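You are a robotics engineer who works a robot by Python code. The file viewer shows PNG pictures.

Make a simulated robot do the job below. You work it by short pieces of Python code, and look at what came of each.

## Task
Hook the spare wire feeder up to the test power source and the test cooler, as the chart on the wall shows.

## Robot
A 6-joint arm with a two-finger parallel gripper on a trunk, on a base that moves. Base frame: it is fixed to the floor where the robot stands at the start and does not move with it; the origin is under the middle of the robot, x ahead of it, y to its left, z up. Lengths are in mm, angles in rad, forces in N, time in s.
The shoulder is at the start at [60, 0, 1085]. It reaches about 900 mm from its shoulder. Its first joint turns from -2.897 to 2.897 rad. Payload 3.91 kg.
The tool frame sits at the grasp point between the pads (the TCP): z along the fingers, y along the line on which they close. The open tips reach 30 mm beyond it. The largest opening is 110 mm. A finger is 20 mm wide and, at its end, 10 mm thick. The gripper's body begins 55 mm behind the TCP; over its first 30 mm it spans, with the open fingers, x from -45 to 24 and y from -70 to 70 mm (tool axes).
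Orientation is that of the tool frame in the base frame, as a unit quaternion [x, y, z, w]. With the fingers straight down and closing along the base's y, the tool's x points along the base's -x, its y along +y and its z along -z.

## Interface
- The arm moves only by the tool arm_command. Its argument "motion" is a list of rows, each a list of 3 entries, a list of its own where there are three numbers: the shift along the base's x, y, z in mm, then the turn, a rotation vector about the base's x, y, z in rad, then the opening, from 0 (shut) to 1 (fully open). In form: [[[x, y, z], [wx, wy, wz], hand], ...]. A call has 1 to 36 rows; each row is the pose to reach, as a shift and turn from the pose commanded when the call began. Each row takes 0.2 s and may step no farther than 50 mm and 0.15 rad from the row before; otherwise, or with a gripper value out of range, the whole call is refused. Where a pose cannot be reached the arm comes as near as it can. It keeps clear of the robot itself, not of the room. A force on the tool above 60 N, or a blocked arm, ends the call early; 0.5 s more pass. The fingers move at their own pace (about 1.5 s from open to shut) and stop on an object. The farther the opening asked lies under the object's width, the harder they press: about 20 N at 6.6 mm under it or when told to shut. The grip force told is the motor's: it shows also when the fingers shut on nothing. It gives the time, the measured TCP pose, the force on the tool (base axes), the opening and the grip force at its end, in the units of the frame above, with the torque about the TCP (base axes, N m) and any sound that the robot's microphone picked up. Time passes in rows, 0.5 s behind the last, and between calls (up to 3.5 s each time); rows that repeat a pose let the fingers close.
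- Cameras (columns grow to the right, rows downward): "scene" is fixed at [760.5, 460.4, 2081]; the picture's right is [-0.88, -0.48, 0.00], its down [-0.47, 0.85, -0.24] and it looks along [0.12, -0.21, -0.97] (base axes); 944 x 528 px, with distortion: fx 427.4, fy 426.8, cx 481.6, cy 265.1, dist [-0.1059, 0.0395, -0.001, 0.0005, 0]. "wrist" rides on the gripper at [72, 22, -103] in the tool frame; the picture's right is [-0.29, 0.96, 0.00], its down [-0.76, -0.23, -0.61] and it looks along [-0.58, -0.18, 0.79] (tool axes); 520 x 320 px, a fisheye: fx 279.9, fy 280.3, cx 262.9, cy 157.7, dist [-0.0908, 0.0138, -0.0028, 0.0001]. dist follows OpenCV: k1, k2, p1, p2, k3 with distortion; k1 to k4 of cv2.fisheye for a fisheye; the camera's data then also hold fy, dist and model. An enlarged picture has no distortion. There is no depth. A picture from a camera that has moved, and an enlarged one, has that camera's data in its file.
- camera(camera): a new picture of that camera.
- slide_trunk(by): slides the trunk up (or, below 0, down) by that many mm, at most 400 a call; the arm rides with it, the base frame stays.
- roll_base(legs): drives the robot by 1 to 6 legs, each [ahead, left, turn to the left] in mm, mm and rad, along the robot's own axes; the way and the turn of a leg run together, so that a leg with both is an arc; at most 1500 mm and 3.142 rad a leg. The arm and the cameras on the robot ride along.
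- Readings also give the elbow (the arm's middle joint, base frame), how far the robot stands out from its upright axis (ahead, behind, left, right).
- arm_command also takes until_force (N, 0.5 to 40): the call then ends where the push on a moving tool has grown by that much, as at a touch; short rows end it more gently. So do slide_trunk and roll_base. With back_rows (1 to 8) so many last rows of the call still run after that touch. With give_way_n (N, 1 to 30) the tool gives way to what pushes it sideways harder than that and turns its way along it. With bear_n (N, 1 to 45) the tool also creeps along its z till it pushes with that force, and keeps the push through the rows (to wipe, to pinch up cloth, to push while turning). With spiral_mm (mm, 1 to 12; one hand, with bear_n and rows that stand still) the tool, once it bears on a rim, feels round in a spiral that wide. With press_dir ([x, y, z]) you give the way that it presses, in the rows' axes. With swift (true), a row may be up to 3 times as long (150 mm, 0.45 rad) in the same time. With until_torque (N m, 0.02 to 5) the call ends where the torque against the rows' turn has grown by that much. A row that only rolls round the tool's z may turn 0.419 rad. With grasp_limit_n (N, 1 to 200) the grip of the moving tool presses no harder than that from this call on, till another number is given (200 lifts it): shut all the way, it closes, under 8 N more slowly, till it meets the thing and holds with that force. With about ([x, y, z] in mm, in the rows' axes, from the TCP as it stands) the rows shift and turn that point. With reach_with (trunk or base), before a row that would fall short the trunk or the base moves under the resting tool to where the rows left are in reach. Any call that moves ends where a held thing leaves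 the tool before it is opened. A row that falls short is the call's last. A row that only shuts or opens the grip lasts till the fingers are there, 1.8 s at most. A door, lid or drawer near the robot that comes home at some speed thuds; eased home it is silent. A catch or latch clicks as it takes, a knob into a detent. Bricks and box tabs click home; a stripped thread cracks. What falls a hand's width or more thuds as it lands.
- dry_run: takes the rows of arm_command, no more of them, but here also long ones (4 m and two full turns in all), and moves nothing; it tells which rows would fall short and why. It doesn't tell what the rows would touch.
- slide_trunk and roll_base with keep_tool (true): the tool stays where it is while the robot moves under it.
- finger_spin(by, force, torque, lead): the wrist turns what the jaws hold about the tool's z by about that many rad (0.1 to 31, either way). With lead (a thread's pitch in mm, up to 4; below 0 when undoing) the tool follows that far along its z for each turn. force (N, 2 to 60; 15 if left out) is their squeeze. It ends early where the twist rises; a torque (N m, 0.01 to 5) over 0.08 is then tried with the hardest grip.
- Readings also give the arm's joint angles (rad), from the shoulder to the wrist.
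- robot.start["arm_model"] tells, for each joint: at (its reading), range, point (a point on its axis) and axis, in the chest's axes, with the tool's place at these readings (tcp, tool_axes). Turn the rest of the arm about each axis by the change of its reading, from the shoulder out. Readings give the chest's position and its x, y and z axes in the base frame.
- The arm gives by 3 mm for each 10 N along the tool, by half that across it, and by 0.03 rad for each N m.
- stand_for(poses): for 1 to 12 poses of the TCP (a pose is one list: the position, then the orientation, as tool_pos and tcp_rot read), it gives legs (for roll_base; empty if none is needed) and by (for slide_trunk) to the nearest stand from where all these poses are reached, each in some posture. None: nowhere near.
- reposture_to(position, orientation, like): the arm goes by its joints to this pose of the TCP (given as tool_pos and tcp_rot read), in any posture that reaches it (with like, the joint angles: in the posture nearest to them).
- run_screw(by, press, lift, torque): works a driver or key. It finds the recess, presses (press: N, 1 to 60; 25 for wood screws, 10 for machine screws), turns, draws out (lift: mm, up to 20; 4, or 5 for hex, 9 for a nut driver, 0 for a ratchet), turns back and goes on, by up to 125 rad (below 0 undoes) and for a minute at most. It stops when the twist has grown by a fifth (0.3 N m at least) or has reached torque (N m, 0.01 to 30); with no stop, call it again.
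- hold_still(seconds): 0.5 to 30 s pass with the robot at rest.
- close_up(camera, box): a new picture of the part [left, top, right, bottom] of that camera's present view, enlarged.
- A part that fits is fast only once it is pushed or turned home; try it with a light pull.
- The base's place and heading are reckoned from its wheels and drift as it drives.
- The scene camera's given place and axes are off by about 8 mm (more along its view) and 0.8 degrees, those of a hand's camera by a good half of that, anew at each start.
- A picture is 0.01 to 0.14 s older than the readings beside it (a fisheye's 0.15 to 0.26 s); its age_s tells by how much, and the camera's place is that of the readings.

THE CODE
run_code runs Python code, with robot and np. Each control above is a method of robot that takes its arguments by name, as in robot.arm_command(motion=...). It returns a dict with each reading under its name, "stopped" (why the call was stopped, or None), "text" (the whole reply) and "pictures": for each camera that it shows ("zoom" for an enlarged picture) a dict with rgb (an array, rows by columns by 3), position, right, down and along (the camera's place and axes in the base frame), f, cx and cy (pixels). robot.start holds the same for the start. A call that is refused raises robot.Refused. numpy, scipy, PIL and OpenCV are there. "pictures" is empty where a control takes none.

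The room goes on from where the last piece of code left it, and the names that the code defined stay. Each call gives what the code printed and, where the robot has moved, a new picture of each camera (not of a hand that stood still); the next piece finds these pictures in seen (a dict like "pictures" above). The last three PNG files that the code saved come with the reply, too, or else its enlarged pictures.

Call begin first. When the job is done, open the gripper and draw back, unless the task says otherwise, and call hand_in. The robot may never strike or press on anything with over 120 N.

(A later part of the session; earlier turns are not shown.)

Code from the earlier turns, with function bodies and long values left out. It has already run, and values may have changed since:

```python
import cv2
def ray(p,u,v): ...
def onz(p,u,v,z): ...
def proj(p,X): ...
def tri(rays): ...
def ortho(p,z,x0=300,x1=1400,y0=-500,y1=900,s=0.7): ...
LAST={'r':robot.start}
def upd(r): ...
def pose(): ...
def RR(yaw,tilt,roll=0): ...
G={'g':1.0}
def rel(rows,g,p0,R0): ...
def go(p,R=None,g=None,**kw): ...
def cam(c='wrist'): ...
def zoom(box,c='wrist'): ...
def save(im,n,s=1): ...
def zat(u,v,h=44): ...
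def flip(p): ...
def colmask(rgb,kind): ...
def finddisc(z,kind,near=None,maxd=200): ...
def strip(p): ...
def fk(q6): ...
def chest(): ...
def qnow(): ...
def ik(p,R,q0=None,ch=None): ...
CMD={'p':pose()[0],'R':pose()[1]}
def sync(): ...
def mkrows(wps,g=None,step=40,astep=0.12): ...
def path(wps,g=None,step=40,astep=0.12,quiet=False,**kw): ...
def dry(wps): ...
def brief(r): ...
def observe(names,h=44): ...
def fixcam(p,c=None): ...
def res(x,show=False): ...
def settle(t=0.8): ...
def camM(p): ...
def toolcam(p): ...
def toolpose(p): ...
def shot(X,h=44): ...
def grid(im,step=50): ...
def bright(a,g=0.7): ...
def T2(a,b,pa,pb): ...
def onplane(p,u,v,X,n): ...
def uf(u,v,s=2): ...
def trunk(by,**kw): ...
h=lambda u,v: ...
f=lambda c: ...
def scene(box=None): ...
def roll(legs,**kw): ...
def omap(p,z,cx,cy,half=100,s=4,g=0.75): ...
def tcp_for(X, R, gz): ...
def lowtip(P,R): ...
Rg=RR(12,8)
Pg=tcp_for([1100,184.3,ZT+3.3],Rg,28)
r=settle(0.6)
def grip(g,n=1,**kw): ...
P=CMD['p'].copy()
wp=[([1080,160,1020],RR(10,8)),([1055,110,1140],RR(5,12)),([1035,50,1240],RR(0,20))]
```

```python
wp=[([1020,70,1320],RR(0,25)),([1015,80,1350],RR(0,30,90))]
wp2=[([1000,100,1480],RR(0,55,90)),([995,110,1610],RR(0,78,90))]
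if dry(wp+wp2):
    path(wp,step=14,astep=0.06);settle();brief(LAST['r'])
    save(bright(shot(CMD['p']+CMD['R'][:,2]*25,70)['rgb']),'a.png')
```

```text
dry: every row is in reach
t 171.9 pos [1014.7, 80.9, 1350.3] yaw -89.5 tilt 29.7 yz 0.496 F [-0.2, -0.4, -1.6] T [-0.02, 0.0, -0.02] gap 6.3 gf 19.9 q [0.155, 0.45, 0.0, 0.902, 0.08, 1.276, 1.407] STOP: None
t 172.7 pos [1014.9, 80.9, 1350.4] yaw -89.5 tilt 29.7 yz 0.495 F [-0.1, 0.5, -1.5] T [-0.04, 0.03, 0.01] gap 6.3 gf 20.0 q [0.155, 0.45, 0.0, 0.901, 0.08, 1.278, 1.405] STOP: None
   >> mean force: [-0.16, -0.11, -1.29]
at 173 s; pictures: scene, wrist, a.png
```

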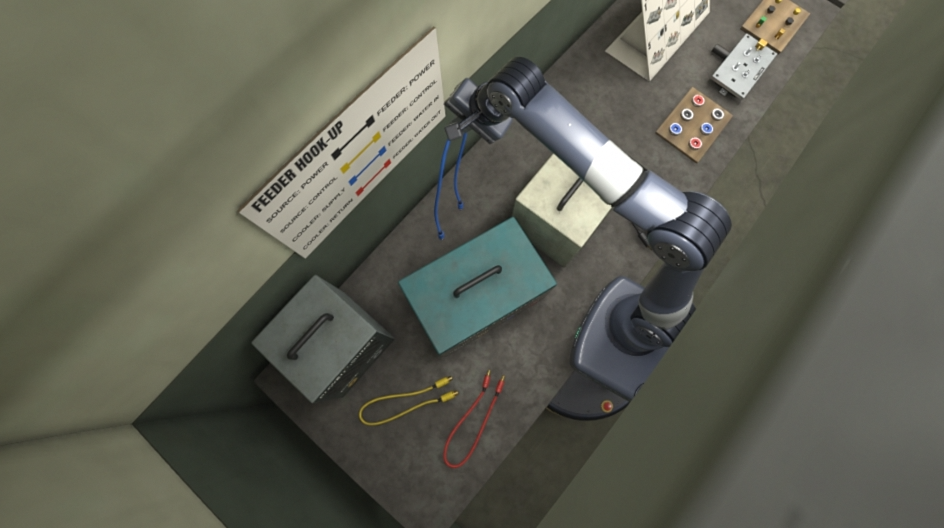

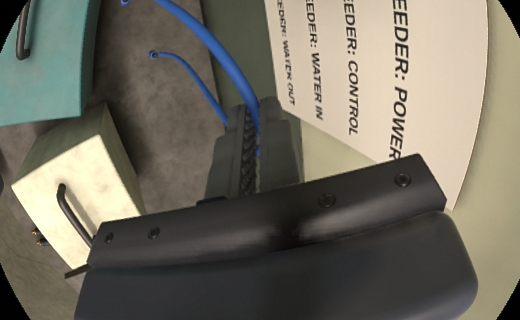

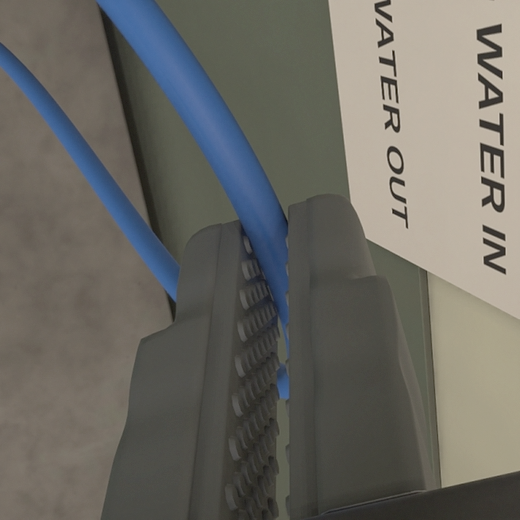

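```python
S=scene();Wc=fixcam(cam())
print(tri([ray(S,441,238),ray(Wc,124,1)]),tri([ray(S,461,208),ray(Wc,153,54)]))
path(wp2,step=14,astep=0.06);settle(2);brief(LAST['r'])
```

```text
(array([1009.14,  209.54,  992.8 ]), [0.96, 0.96]) (array([1023.95,   88.26,  923.84]), [0.48, 0.48])
t 181.2 pos [995.2, 111.7, 1610.3] yaw -90.2 tilt 77.8 yz 0.977 F [0.7, -0.7, -1.6] T [-0.03, 0.01, -0.01] gap 6.5 gf 20.0 q [0.122, 0.195, 0.0, 0.834, 0.175, 0.763, 1.417] STOP: None
t 183.3 pos [995.1, 111.6, 1610.3] yaw -90.2 tilt 77.8 yz 0.977 F [-0.2, 0.1, -1.2] T [-0.07, 0.01, 0.01] gap 6.5 gf 19.5 q [0.122, 0.195, 0.0, 0.834, 0.175, 0.763, 1.417] STOP: None
   >> mean force: [0.22, 0.1, -0.98]
at 183 s; pictures: scene, wrist
```

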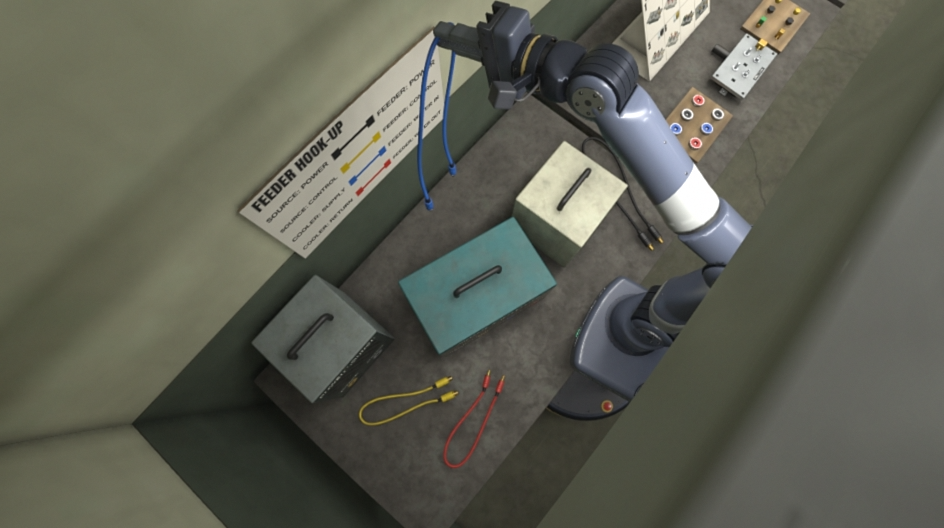

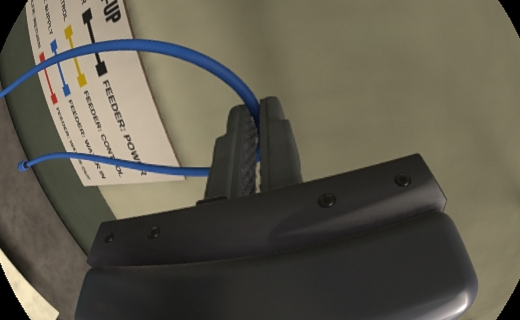

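```python
roll([[-120,0,0],[-130,0,0],[-130,0,0]])
settle(2);brief(LAST['r'])
```

```text
t 188.8 pos [613.7, 109.8, 1610.5] yaw -89.7 tilt 77.8 yz 0.977 F [-0.5, 0.0, -0.4] T [-0.03, 0.02, 0.03] gap 6.5 gf 19.7 q [0.122, 0.195, 0.0, 0.834, 0.175, 0.763, 1.417] STOP: None
base [12.7, 154.3, -0.003] chest [11.2, 153.7, 1143.0] tcp [614.1, 109.8, 1610.3]
t 191.9 pos [614.2, 109.8, 1610.2] yaw -90.3 tilt 77.8 yz 0.977 F [-0.7, 0.2, -0.8] T [-0.02, 0.06, -0.04] gap 6.5 gf 19.9 q [0.122, 0.195, 0.0, 0.834, 0.175, 0.763, 1.417] STOP: None
   >> mean force: [0.19, -0.08, -1.0]
at 192 s; pictures: scene, wrist
```

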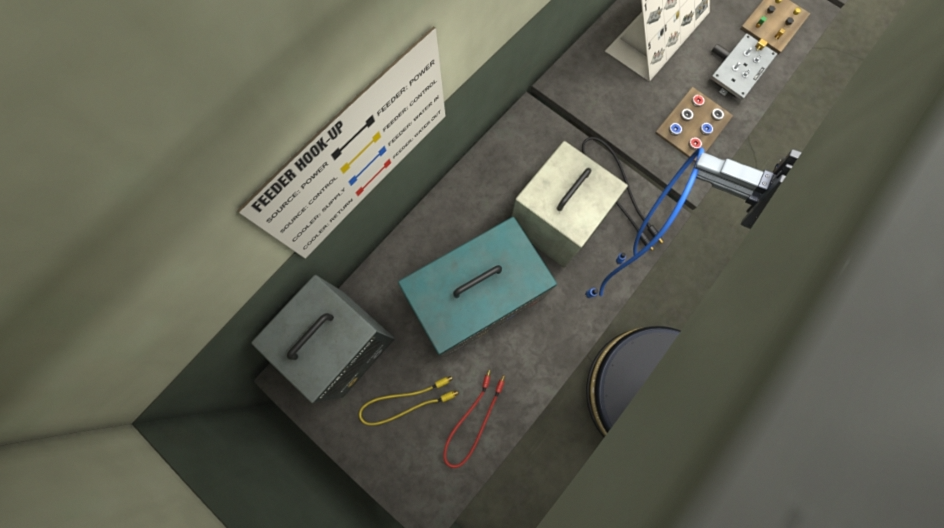

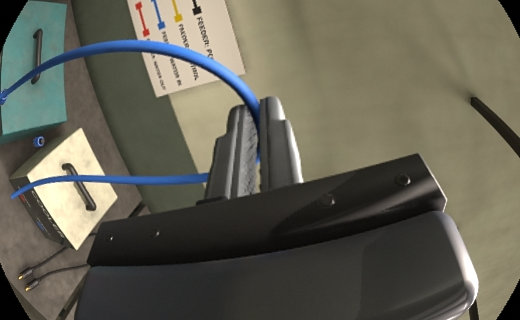

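```python
ims=[]
for i in range(6):
    settle(0.5 if i<5 else 6); S=scene([560,130,740,320]); ims.append(cv2.resize(S['rgb'],None,fx=0.5,fy=0.5))
print(LAST['r']['clock'])
save(np.vstack([np.hstack(ims[:2]),np.hstack(ims[2:4]),np.hstack(ims[4:])]),'a.png')
```

```text
204.8
at 205 s; pictures: scene, wrist, a.png
```

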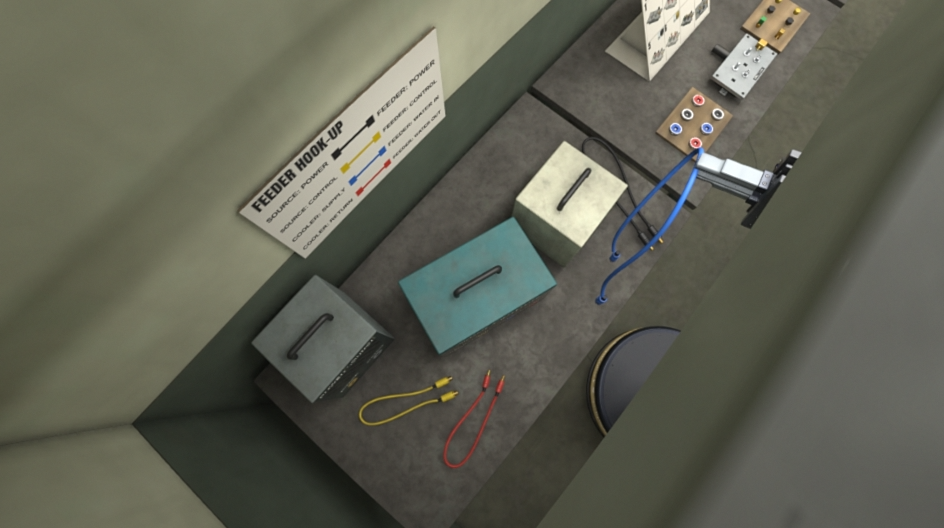

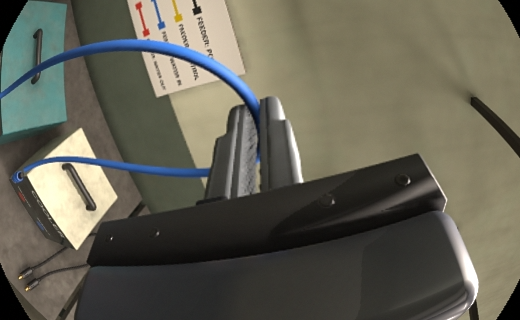

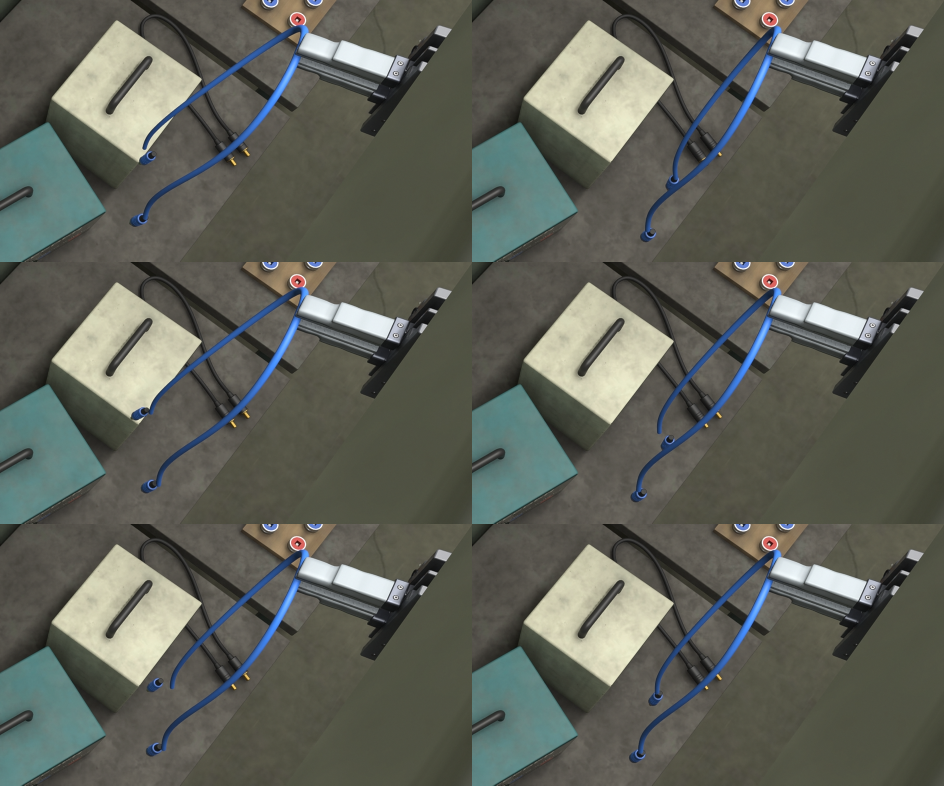

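```python
def smooth(wps,v=14,w=0.06,g=None,**kw):
    # rows along the waypoints with eased start and end
    rows,_=mkrows(wps,None,1.0,w/v); N=len(rows); n=max(2,int(np.ceil(N/v*1.35)))
    s=np.linspace(0,1,n+1)[1:]; s=0.35*s+0.65*(3*s**2-2*s**3)
    sel=[rows[min(N-1,max(0,int(round(a*N))-1))] for a in s]
    return path(sel,g,step=49,astep=0.149,**kw)
Rl=RR(-15,12)
wp=[([590,230,1500],RR(0,50,90)),([580,320,1400],RR(0,25,60)),(tcp_for([605,365,1325],Rl,26),Rl)]
if dry(wp):
    smooth(wp,14,0.06);settle(4);brief(LAST['r'])
    print(LAST['r']['elbow'])
```

```text
dry: every row is in reach
t 220.0 pos [599.9, 366.6, 1349.5] yaw -14.9 tilt 11.8 yz 0.001 F [-1.3, -1.1, -1.2] T [0.01, -0.05, 0.02] gap 6.3 gf 19.2 q [-0.433, 0.724, 0.0, 0.41, -0.134, 1.845, 0.644] STOP: None
t 224.1 pos [599.9, 366.7, 1349.5] yaw -14.9 tilt 11.7 yz 0.000 F [0.6, -0.2, -1.1] T [0.0, -0.02, 0.0] gap 6.3 gf 20.7 q [-0.433, 0.724, 0.0, 0.41, -0.134, 1.847, 0.644] STOP: None
   >> mean force: [-0.15, 0.14, -1.02]
[271.7, 246.2, 1437.4]
at 224 s; pictures: scene, wrist
```

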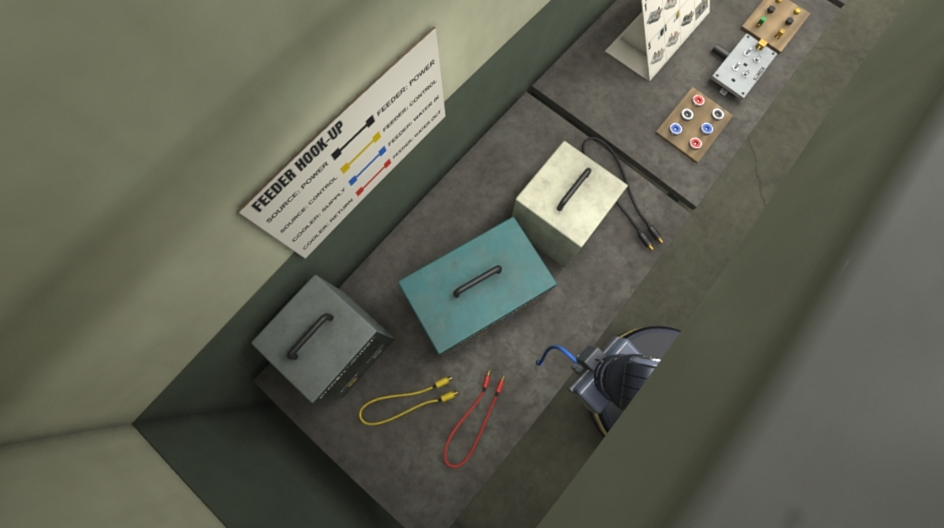

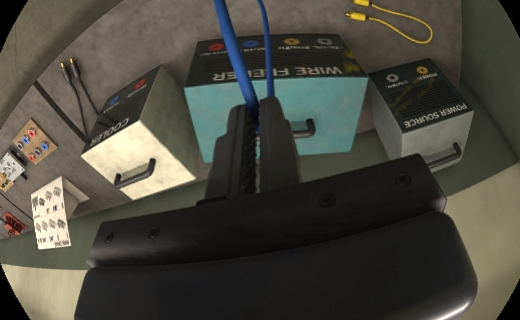

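```python
S=scene();print(onz(S,538,363,900))
Rl=RR(15,8)
wp=[(tcp_for([650,335,1320],Rl,26),Rl)]
if dry(wp):
    smooth(wp,8,0.04);settle(3);brief(LAST['r'])
    S=scene([470,270,660,420]);save(grid(S['rgb']),'a.png')
```

```text
[621.97 358.89 900.  ]
dry: every row is in reach
t 228.1 pos [648.4, 334.8, 1341.8] yaw 14.9 tilt 8.7 yz 0.002 F [-0.1, 0.5, -0.8] T [-0.02, -0.02, 0.0] gap 6.3 gf 20.0 q [-0.309, 0.946, 0.0, 0.023, -0.005, 2.021, 0.044] STOP: None
t 231.1 pos [648.4, 335.0, 1341.9] yaw 14.9 tilt 8.8 yz 0.002 F [0.6, 0.5, -1.0] T [0.03, -0.05, 0.02] gap 6.3 gf 20.0 q [-0.309, 0.946, 0.0, 0.023, -0.005, 2.021, 0.044] STOP: None
   >> mean force: [-0.04, 0.07, -0.78]
at 231 s; pictures: scene, wrist, a.png
```

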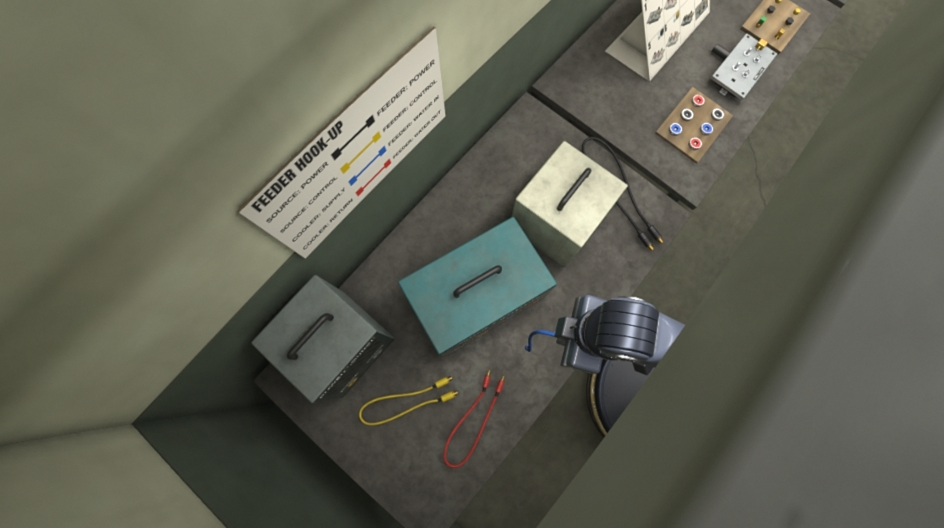

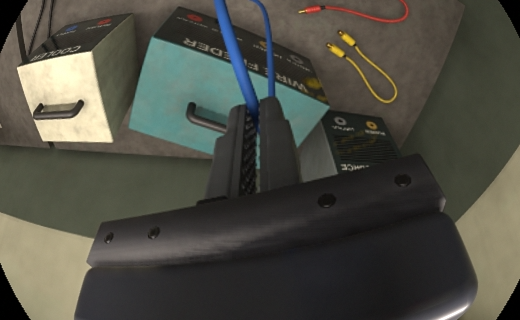

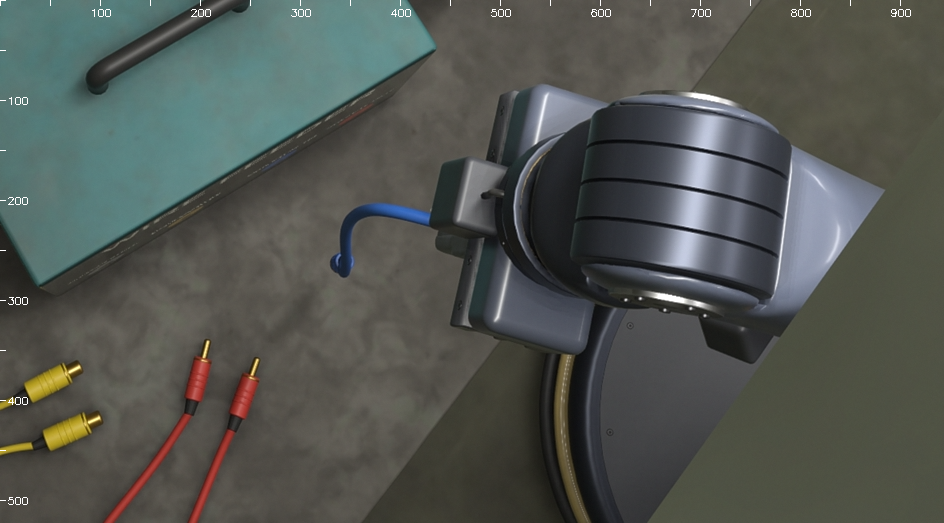

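```python
def gw(X,R,gz=26): return (tcp_for(X,R,gz),R)
wp=[gw([655,340,1300],RR(-50,12))]
wp2=[gw([645,300,1240],RR(-50,12)),gw([622,215,1150],RR(-40,10))]
if dry(wp+wp2):
    smooth(wp,8,0.04);settle(3)
    smooth(wp2,8,0.04);settle(1);brief(LAST['r'])
    S=scene([470,250,660,420]);save(grid(S['rgb']),'a.png')
```

```text
dry: would fall short: row 2 (row 2: joint 3, 5 at its end (1 is at the shoulder); short by 3.0 mm and 0.244 rad; another posture of the arm reaches the last pose; with reach_with the robot looks for a place from which the rows are in reach)
at 234 s; pictures: scene, wrist
```

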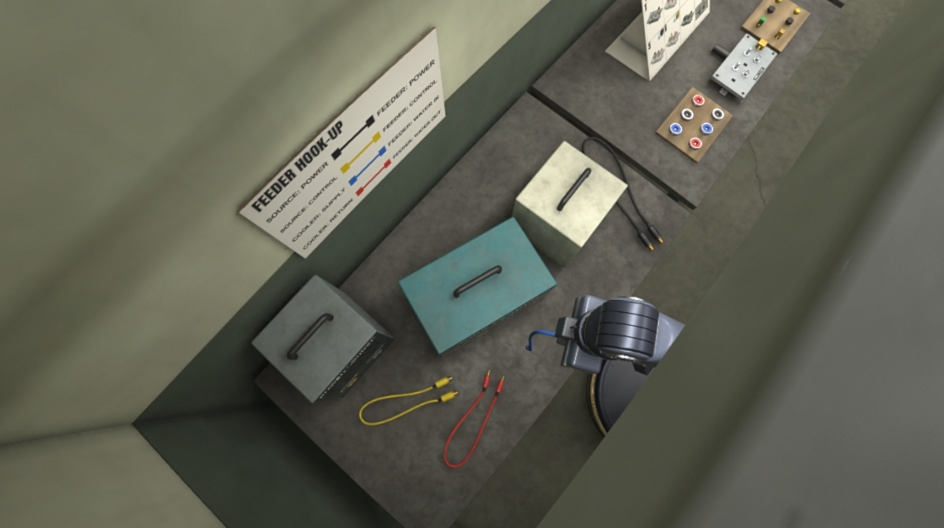

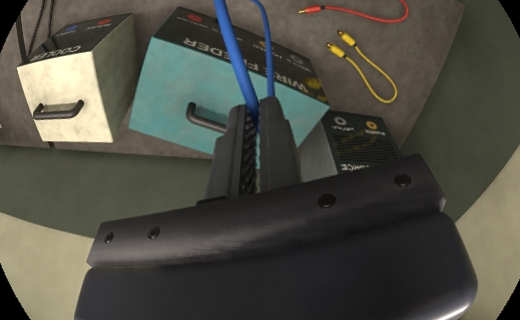

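```python
wp0=[gw([645,338,1315],RR(15,22))]
wp=[gw([650,340,1300],RR(15,22,62))]
wp2=[gw([642,300,1240],RR(12,18,58)),gw([620,215,1150],RR(5,12,42))]
if dry(wp0+wp+wp2):
    smooth(wp0,8,0.03);smooth(wp,8,0.04);settle(3)
    smooth(wp2,8,0.04);settle(1);brief(LAST['r'])
    S=scene([470,250,660,420]);save(grid(S['rgb']),'a.png')
```

```text
dry: every row is in reach
t 237.1 pos [636.3, 336.3, 1339.4] yaw 15.0 tilt 21.9 yz 0.001 F [-0.2, -0.6, -0.5] T [0.01, -0.03, -0.02] gap 6.3 gf 19.9 q [-0.321, 0.618, 0.0, 0.648, -0.019, 1.496, 0.058] STOP: None
t 245.2 pos [640.6, 337.0, 1322.6] yaw -44.9 tilt 22.0 yz 0.331 F [0.2, 0.2, -1.1] T [0.01, 0.0, -0.04] gap 6.3 gf 20.3 q [-0.323, 0.623, 0.0, 0.688, -0.021, 1.449, 1.134] STOP: None
t 255.7 pos [615.4, 214.8, 1175.0] yaw -36.4 tilt 12.0 yz 0.141 F [-1.1, -0.7, -0.4] T [-0.08, -0.04, 0.04] gap 6.3 gf 20.6 q [-0.115, 0.586, 0.0, 1.155, -0.002, 1.189, 0.761] STOP: None
t 256.8 pos [615.5, 214.8, 1175.1] yaw -36.4 tilt 12.0 yz 0.141 F [0.0, -0.4, 0.1] T [0.0, -0.01, 0.01] gap 6.3 gf 19.7 q [-0.115, 0.586, 0.0, 1.155, -0.002, 1.189, 0.761] STOP: None
   >> mean force: [-0.01, 0.19, -0.47]
at 257 s; pictures: scene, wrist, a.png
```

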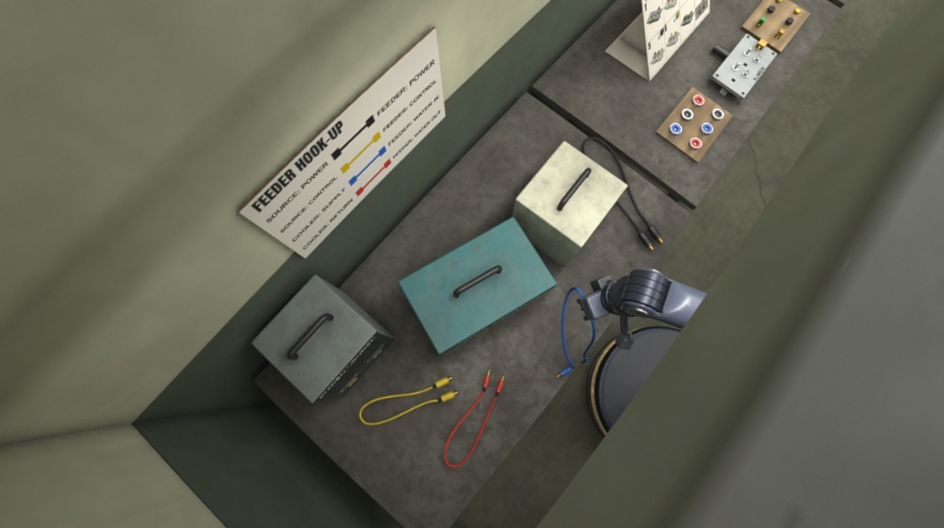

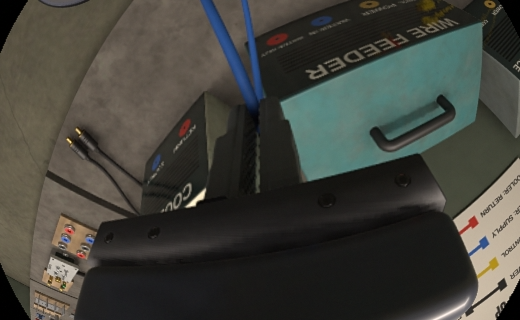

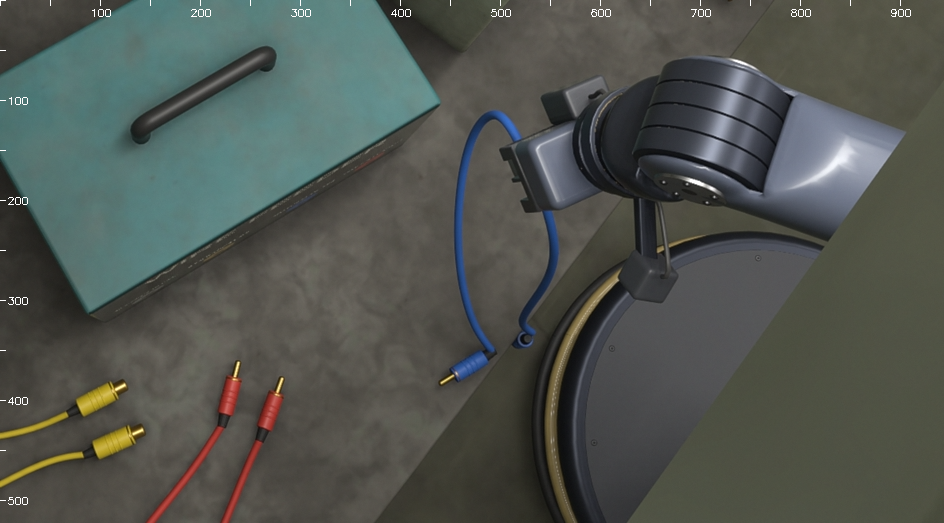

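```python
wp=[gw([600,260,1230],RR(5,15,42)),gw([600,260,1330],RR(5,20,42))]
if dry(wp):
    smooth(wp,7,0.04);settle(5);brief(LAST['r'])
    S=scene([470,230,680,420]);save(grid(S['rgb']),'a.png')
```

```text
dry: every row is in reach
t 267.8 pos [591.3, 260.3, 1354.8] yaw -35.3 tilt 19.9 yz 0.230 F [0.1, -0.2, -1.0] T [0.0, -0.02, 0.02] gap 6.3 gf 19.3 q [-0.22, 0.442, 0.0, 0.853, -0.04, 1.499, 0.86] STOP: None
t 272.9 pos [591.4, 260.6, 1354.8] yaw -35.2 tilt 20.0 yz 0.231 F [-0.6, 0.8, 0.0] T [-0.02, -0.01, -0.02] gap 6.3 gf 20.3 q [-0.22, 0.443, 0.0, 0.853, -0.042, 1.501, 0.86] STOP: None
   >> mean force: [0.12, -0.02, -0.99]
at 273 s; pictures: scene, wrist, a.png
```

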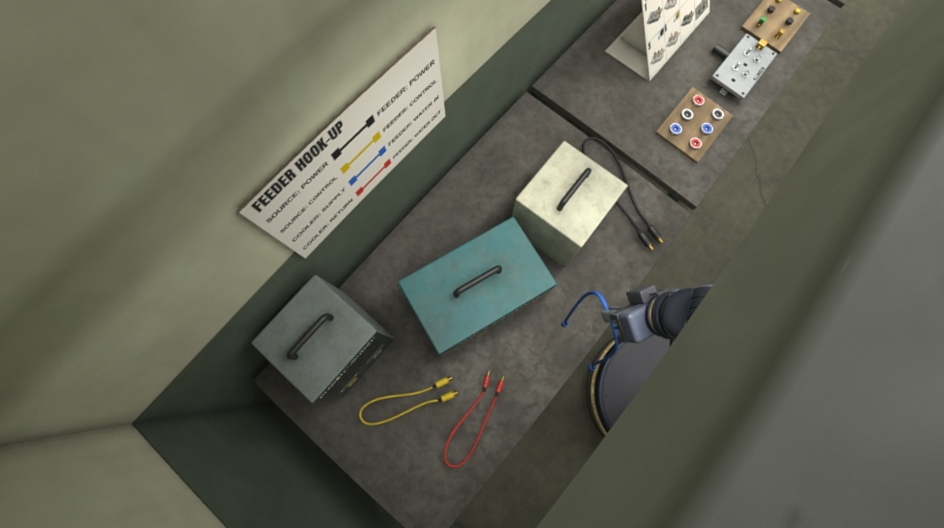

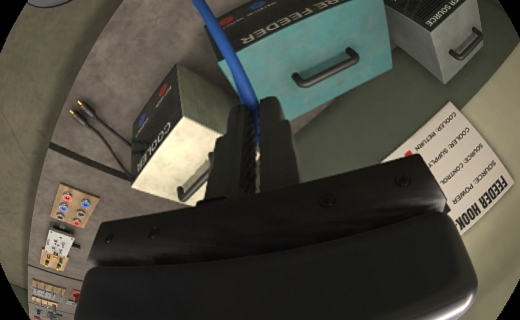

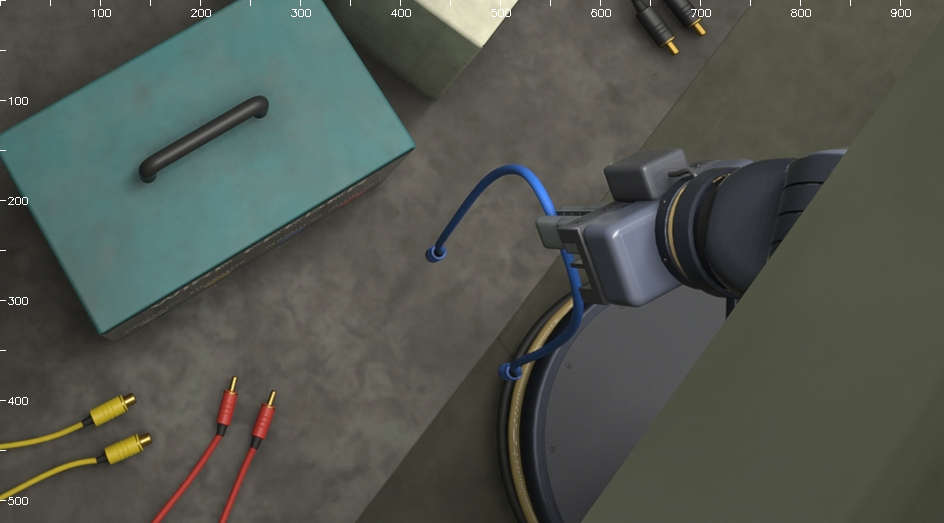

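```python
print(onz(S,435,254,930),onz(S,510,371,990))
Rl=RR(10,42,80)
wp=[gw([660,380,1310],Rl)]
if dry(wp):
    smooth(wp,7,0.03);settle(6);brief(LAST['r'])
    S=scene([450,270,660,440]);save(grid(S['rgb']),'a.png')
```

```text
[613.22 236.61 930.  ] [510.46 309.52 990.  ]
dry: every row is in reach
t 283.3 pos [644.6, 378.4, 1329.0] yaw -66.2 tilt 41.8 yz 0.656 F [0.9, 0.0, -0.1] T [-0.04, -0.03, 0.0] gap 6.3 gf 20.4 q [-0.433, 0.483, 0.0, 0.991, -0.204, 0.962, 1.702] STOP: None
t 289.4 pos [644.5, 378.3, 1329.0] yaw -66.2 tilt 41.8 yz 0.656 F [0.7, 0.4, -0.8] T [-0.04, 0.02, 0.0] gap 6.3 gf 19.6 q [-0.433, 0.483, 0.0, 0.991, -0.204, 0.962, 1.7] STOP: None
   >> mean force: [-0.08, 0.05, -0.96]
at 289 s; pictures: scene, wrist, a.png
```

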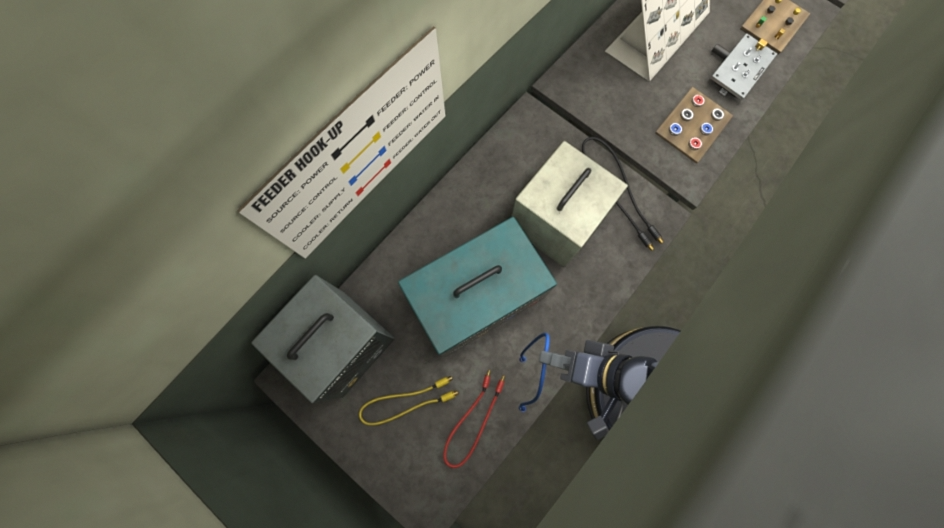

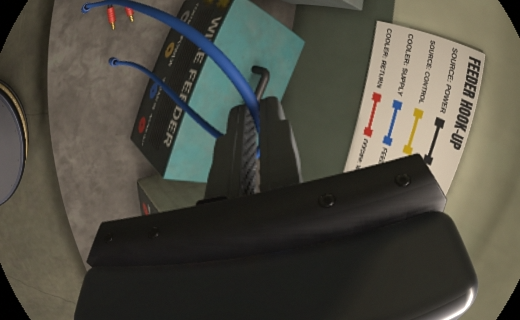

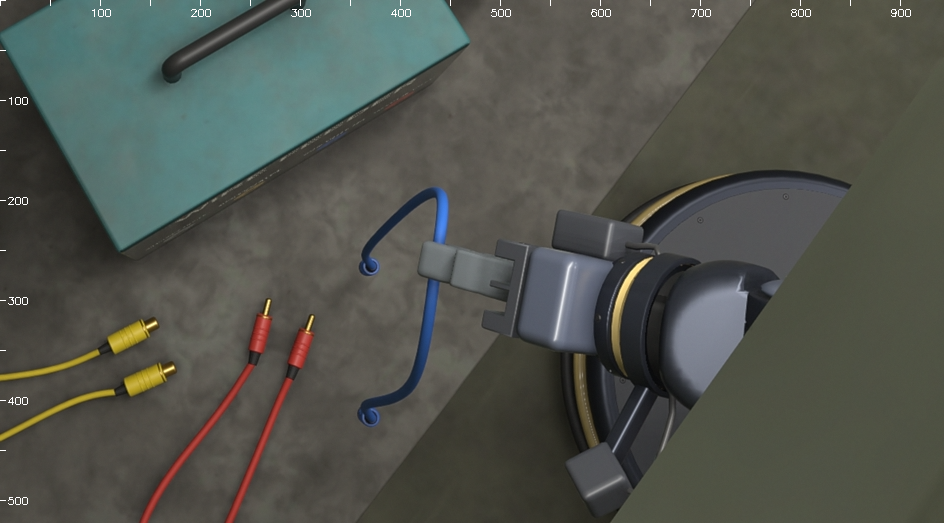

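```python
Wc=fixcam(cam())
print(tri([ray(S,369,267),ray(Wc,114,62)]),tri([ray(S,369,417),ray(Wc,87,8)]))
ims=[]
for X in ([665,370,1270],[660,340,1235],[650,300,1200]):
    smooth([gw(X,Rl)],5,0.03,quiet=True);settle(1)
    S=scene([450,270,660,440]);ims.append(S['rgb'][:,200:672])
save(np.hstack(ims),'a.png')
```

```text
(array([663.41, 371.95, 912.7 ]), [0.06, 0.06]) (array([610.47, 482.48, 974.58]), [0.35, 0.35])
at 302 s; pictures: scene, wrist, a.png
```

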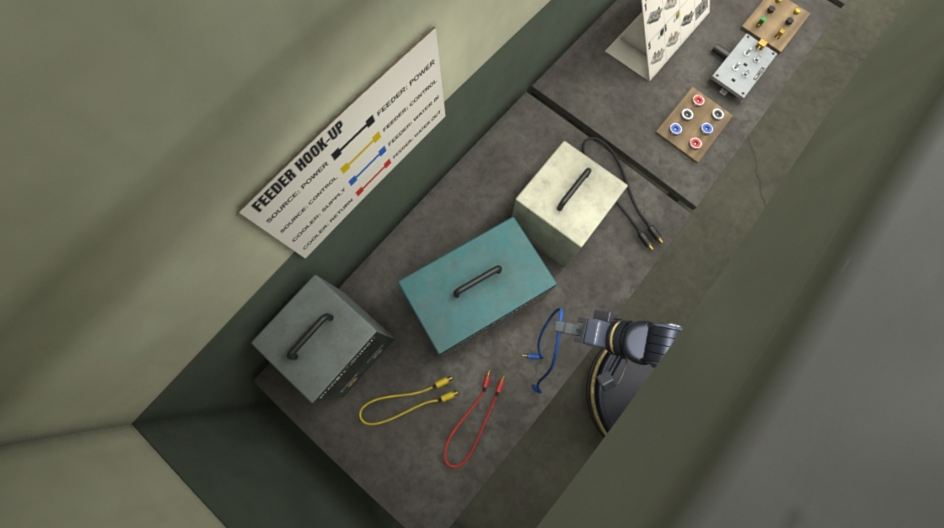

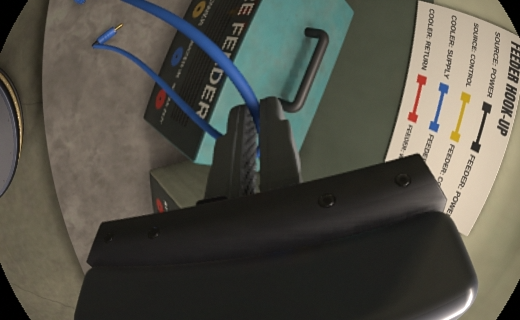

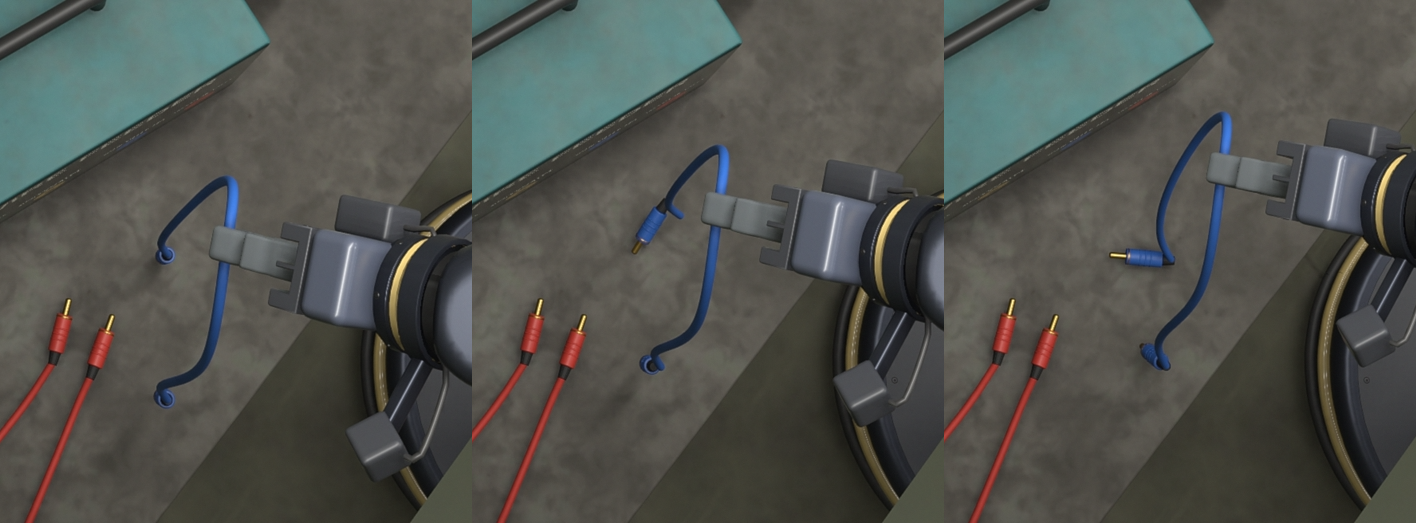

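```python
ims=[]
for X,R in (([655,265,1170],Rl),([645,220,1130],RR(5,35,70)),([610,150,1065],RR(0,28,55))):
    smooth([gw(X,R)],5,0.03,quiet=True);settle(1)
    S=scene([450,250,660,420]);ims.append(S['rgb'][:,250:722])
save(np.hstack(ims),'a.png')
```

```text
at 317 s; pictures: scene, wrist, a.png
```

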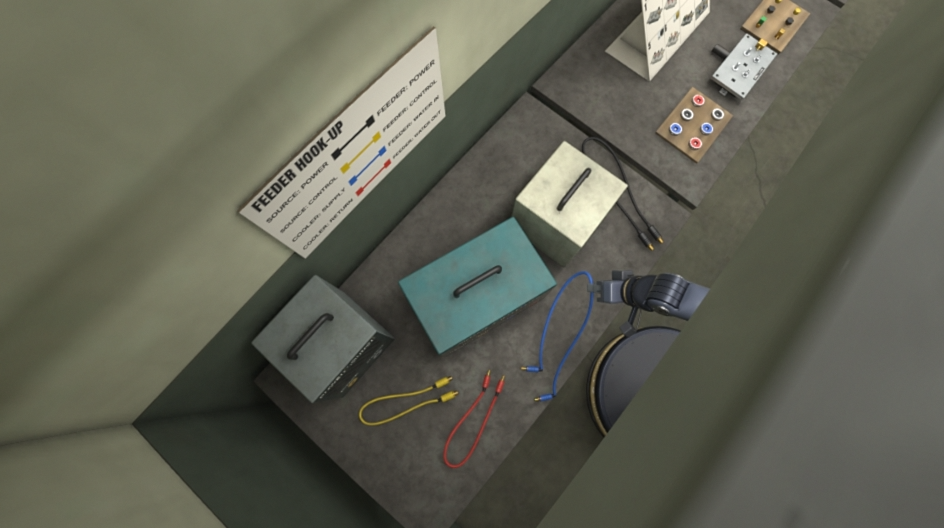

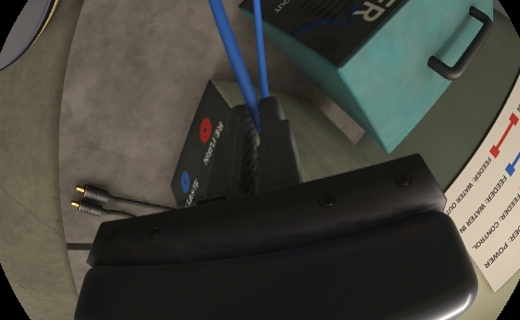

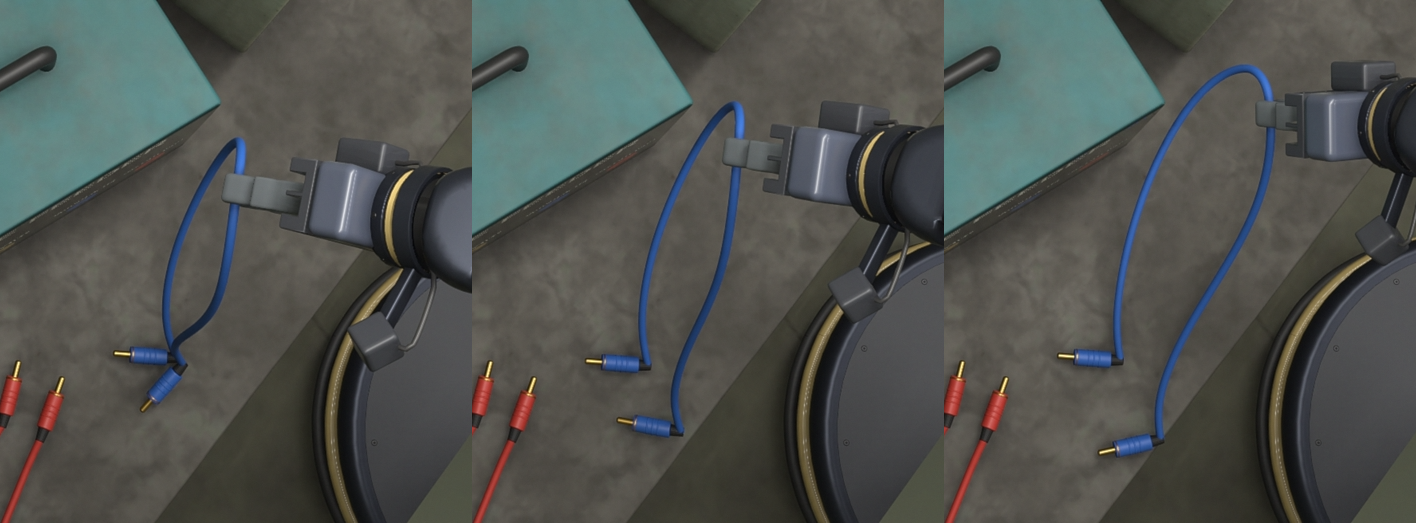

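```python
ims=[]
for X,R in (([615,90,1055],RR(0,24,55)),([600,30,1030],RR(0,20,55)),([580,-15,990],RR(0,15,50))):
    smooth([gw(X,R)],5,0.03,quiet=True);settle(1)
    S=scene([480,230,690,400]);ims.append(S['rgb'][:,200:672])
save(np.hstack(ims),'a.png')
```

```text
at 332 s; pictures: scene, wrist, a.png
```

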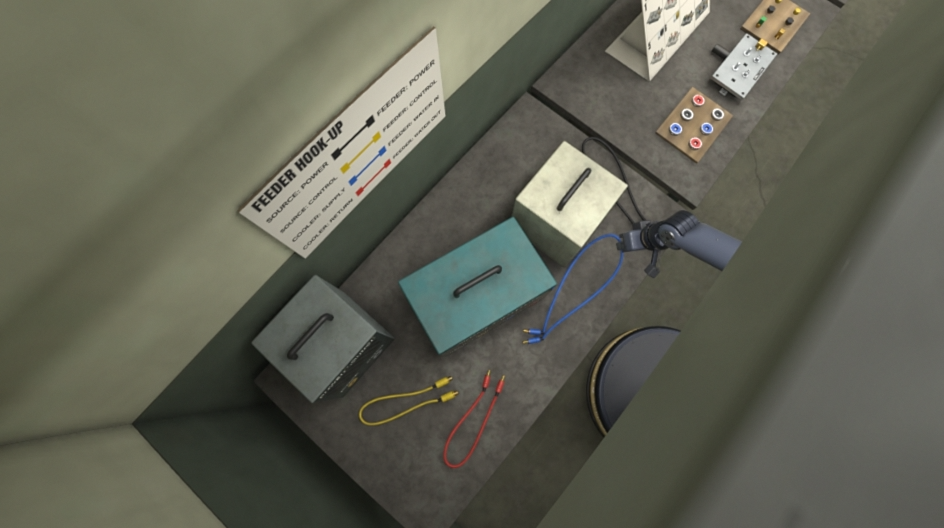

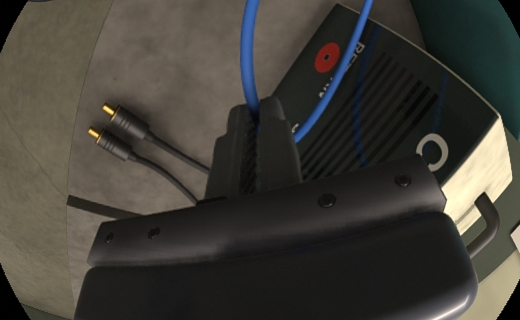

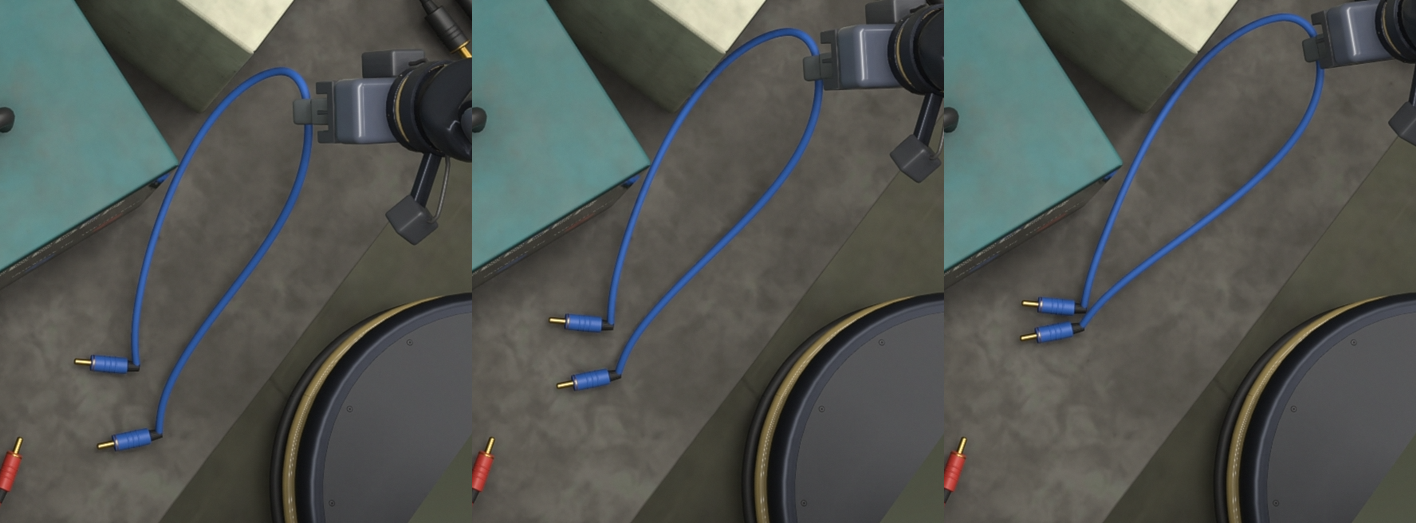

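```python
ims=[]
for X,R in (([560,-20,930],RR(0,10,48)),([548,-22,880],RR(0,6,45)),([545,-22,850],RR(-45,4))):
    smooth([gw(X,R)],5,0.03,quiet=True);settle(1)
    S=scene([480,230,690,400]);ims.append(S['rgb'][:,200:672])
brief(LAST['r']);print(lowtip(*pose()))
save(np.hstack(ims),'a.png')
```

```text
t 344.1 pos [544.4, -21.4, 874.9] yaw -45.1 tilt 3.8 yz 0.002 F [-0.9, -0.3, 0.1] T [-0.04, -0.01, 0.0] gap 6.4 gf 20.2 q [0.339, 1.03, 0.0, 1.412, -0.045, 0.639, 0.48] STOP: None
   >> mean force: [-0.05, -0.08, 0.12]
844.2860099247491
at 344 s; pictures: scene, wrist, a.png
```

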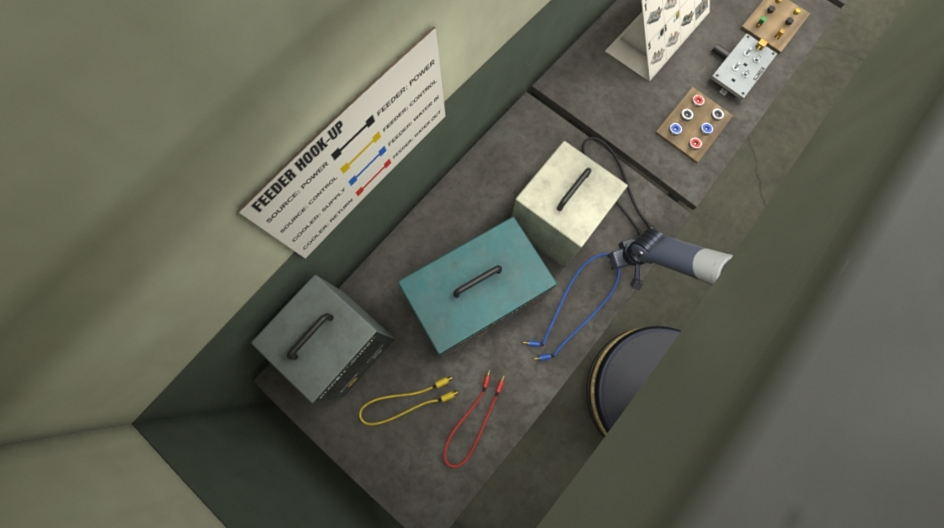

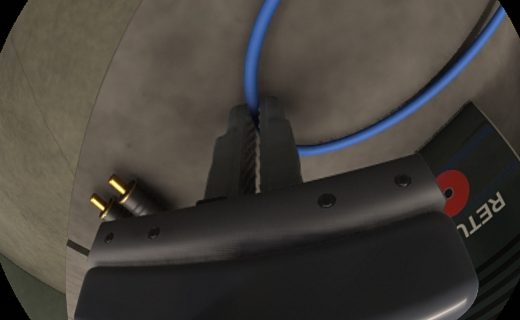

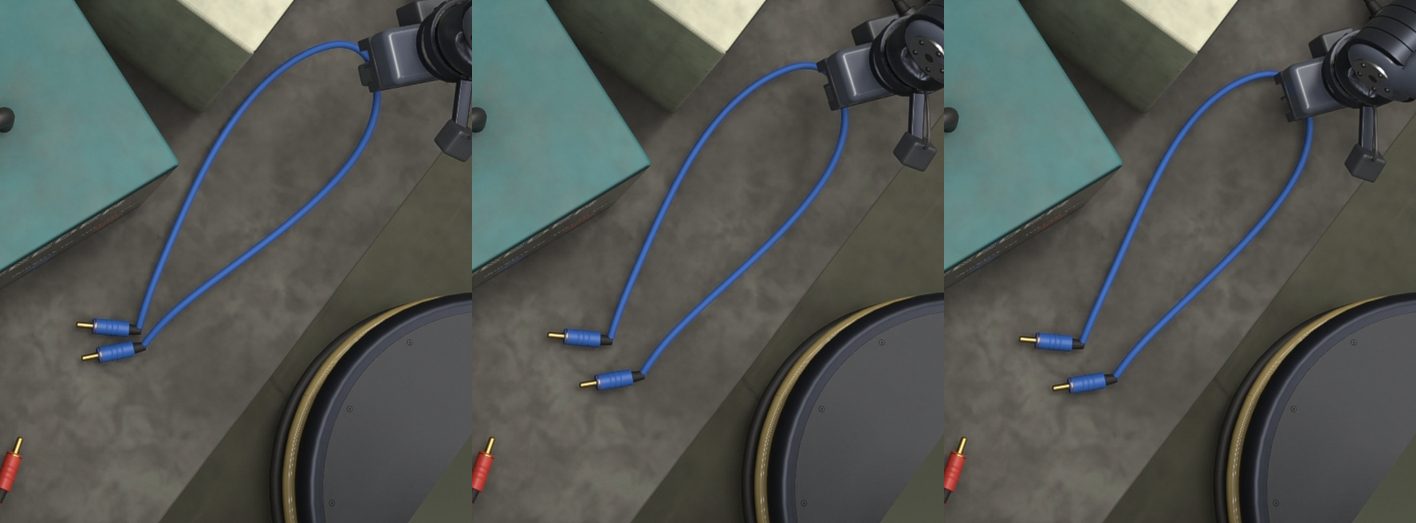

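```python
go(CMD['p']+[0,0,-2.5],step=2,quiet=True)
grip(0.12,2);grip(0.25,2)
go(CMD['p']+[0,0,60],step=15,quiet=True)
go([500,150,1280],RR(0,25),g=0.5)
trunk(-230)
```

```text
t 345.8 pos [544.8, -19.6, 872.5] yaw -45.1 tilt 3.9 yz -0.000 F [0.0, -0.7, -0.3] T [-0.01, 0.0, -0.03] gap 13.4 gf 0.1 q [0.337, 1.035, 0.0, 1.41, -0.047, 0.635, 0.482] STOP: None
   >> mean force: [0.15, 0.35, 0.4]
t 346.6 pos [544.6, -22.6, 873.3] yaw -45.1 tilt 3.9 yz -0.000 F [-0.1, 0.4, 0.1] T [0.02, -0.01, 0.0] gap 27.9 gf 0.0 q [0.339, 1.035, 0.0, 1.41, -0.047, 0.637, 0.48] STOP: None
   >> mean force: [0.2, 0.26, 0.05]
t 350.9 pos [501.3, 149.3, 1277.4] yaw -0.0 tilt 25.1 yz -0.002 F [0.1, -0.8, 0.3] T [-0.01, 0.03, 0.02] gap 55.2 gf 0.0 q [0.007, 0.101, 0.0, 1.515, 0.002, 1.086, -0.009] STOP: None
t 355.3 pos [501.6, 150.4, 1047.7] yaw -0.0 tilt 25.1 yz -0.002 F [1.3, 0.1, 0.7] T [-0.02, -0.05, -0.02] gap 55.2 gf 0.0 q [0.007, 0.101, 0.0, 1.517, 0.002, 1.086, -0.009] STOP: None
   >> mean force: [0.19, 0.0, -0.21]
trunk left [-353.0, 237.0] chest [12.6, 153.4, 915.0]
at 355 s; pictures: scene, wrist
```

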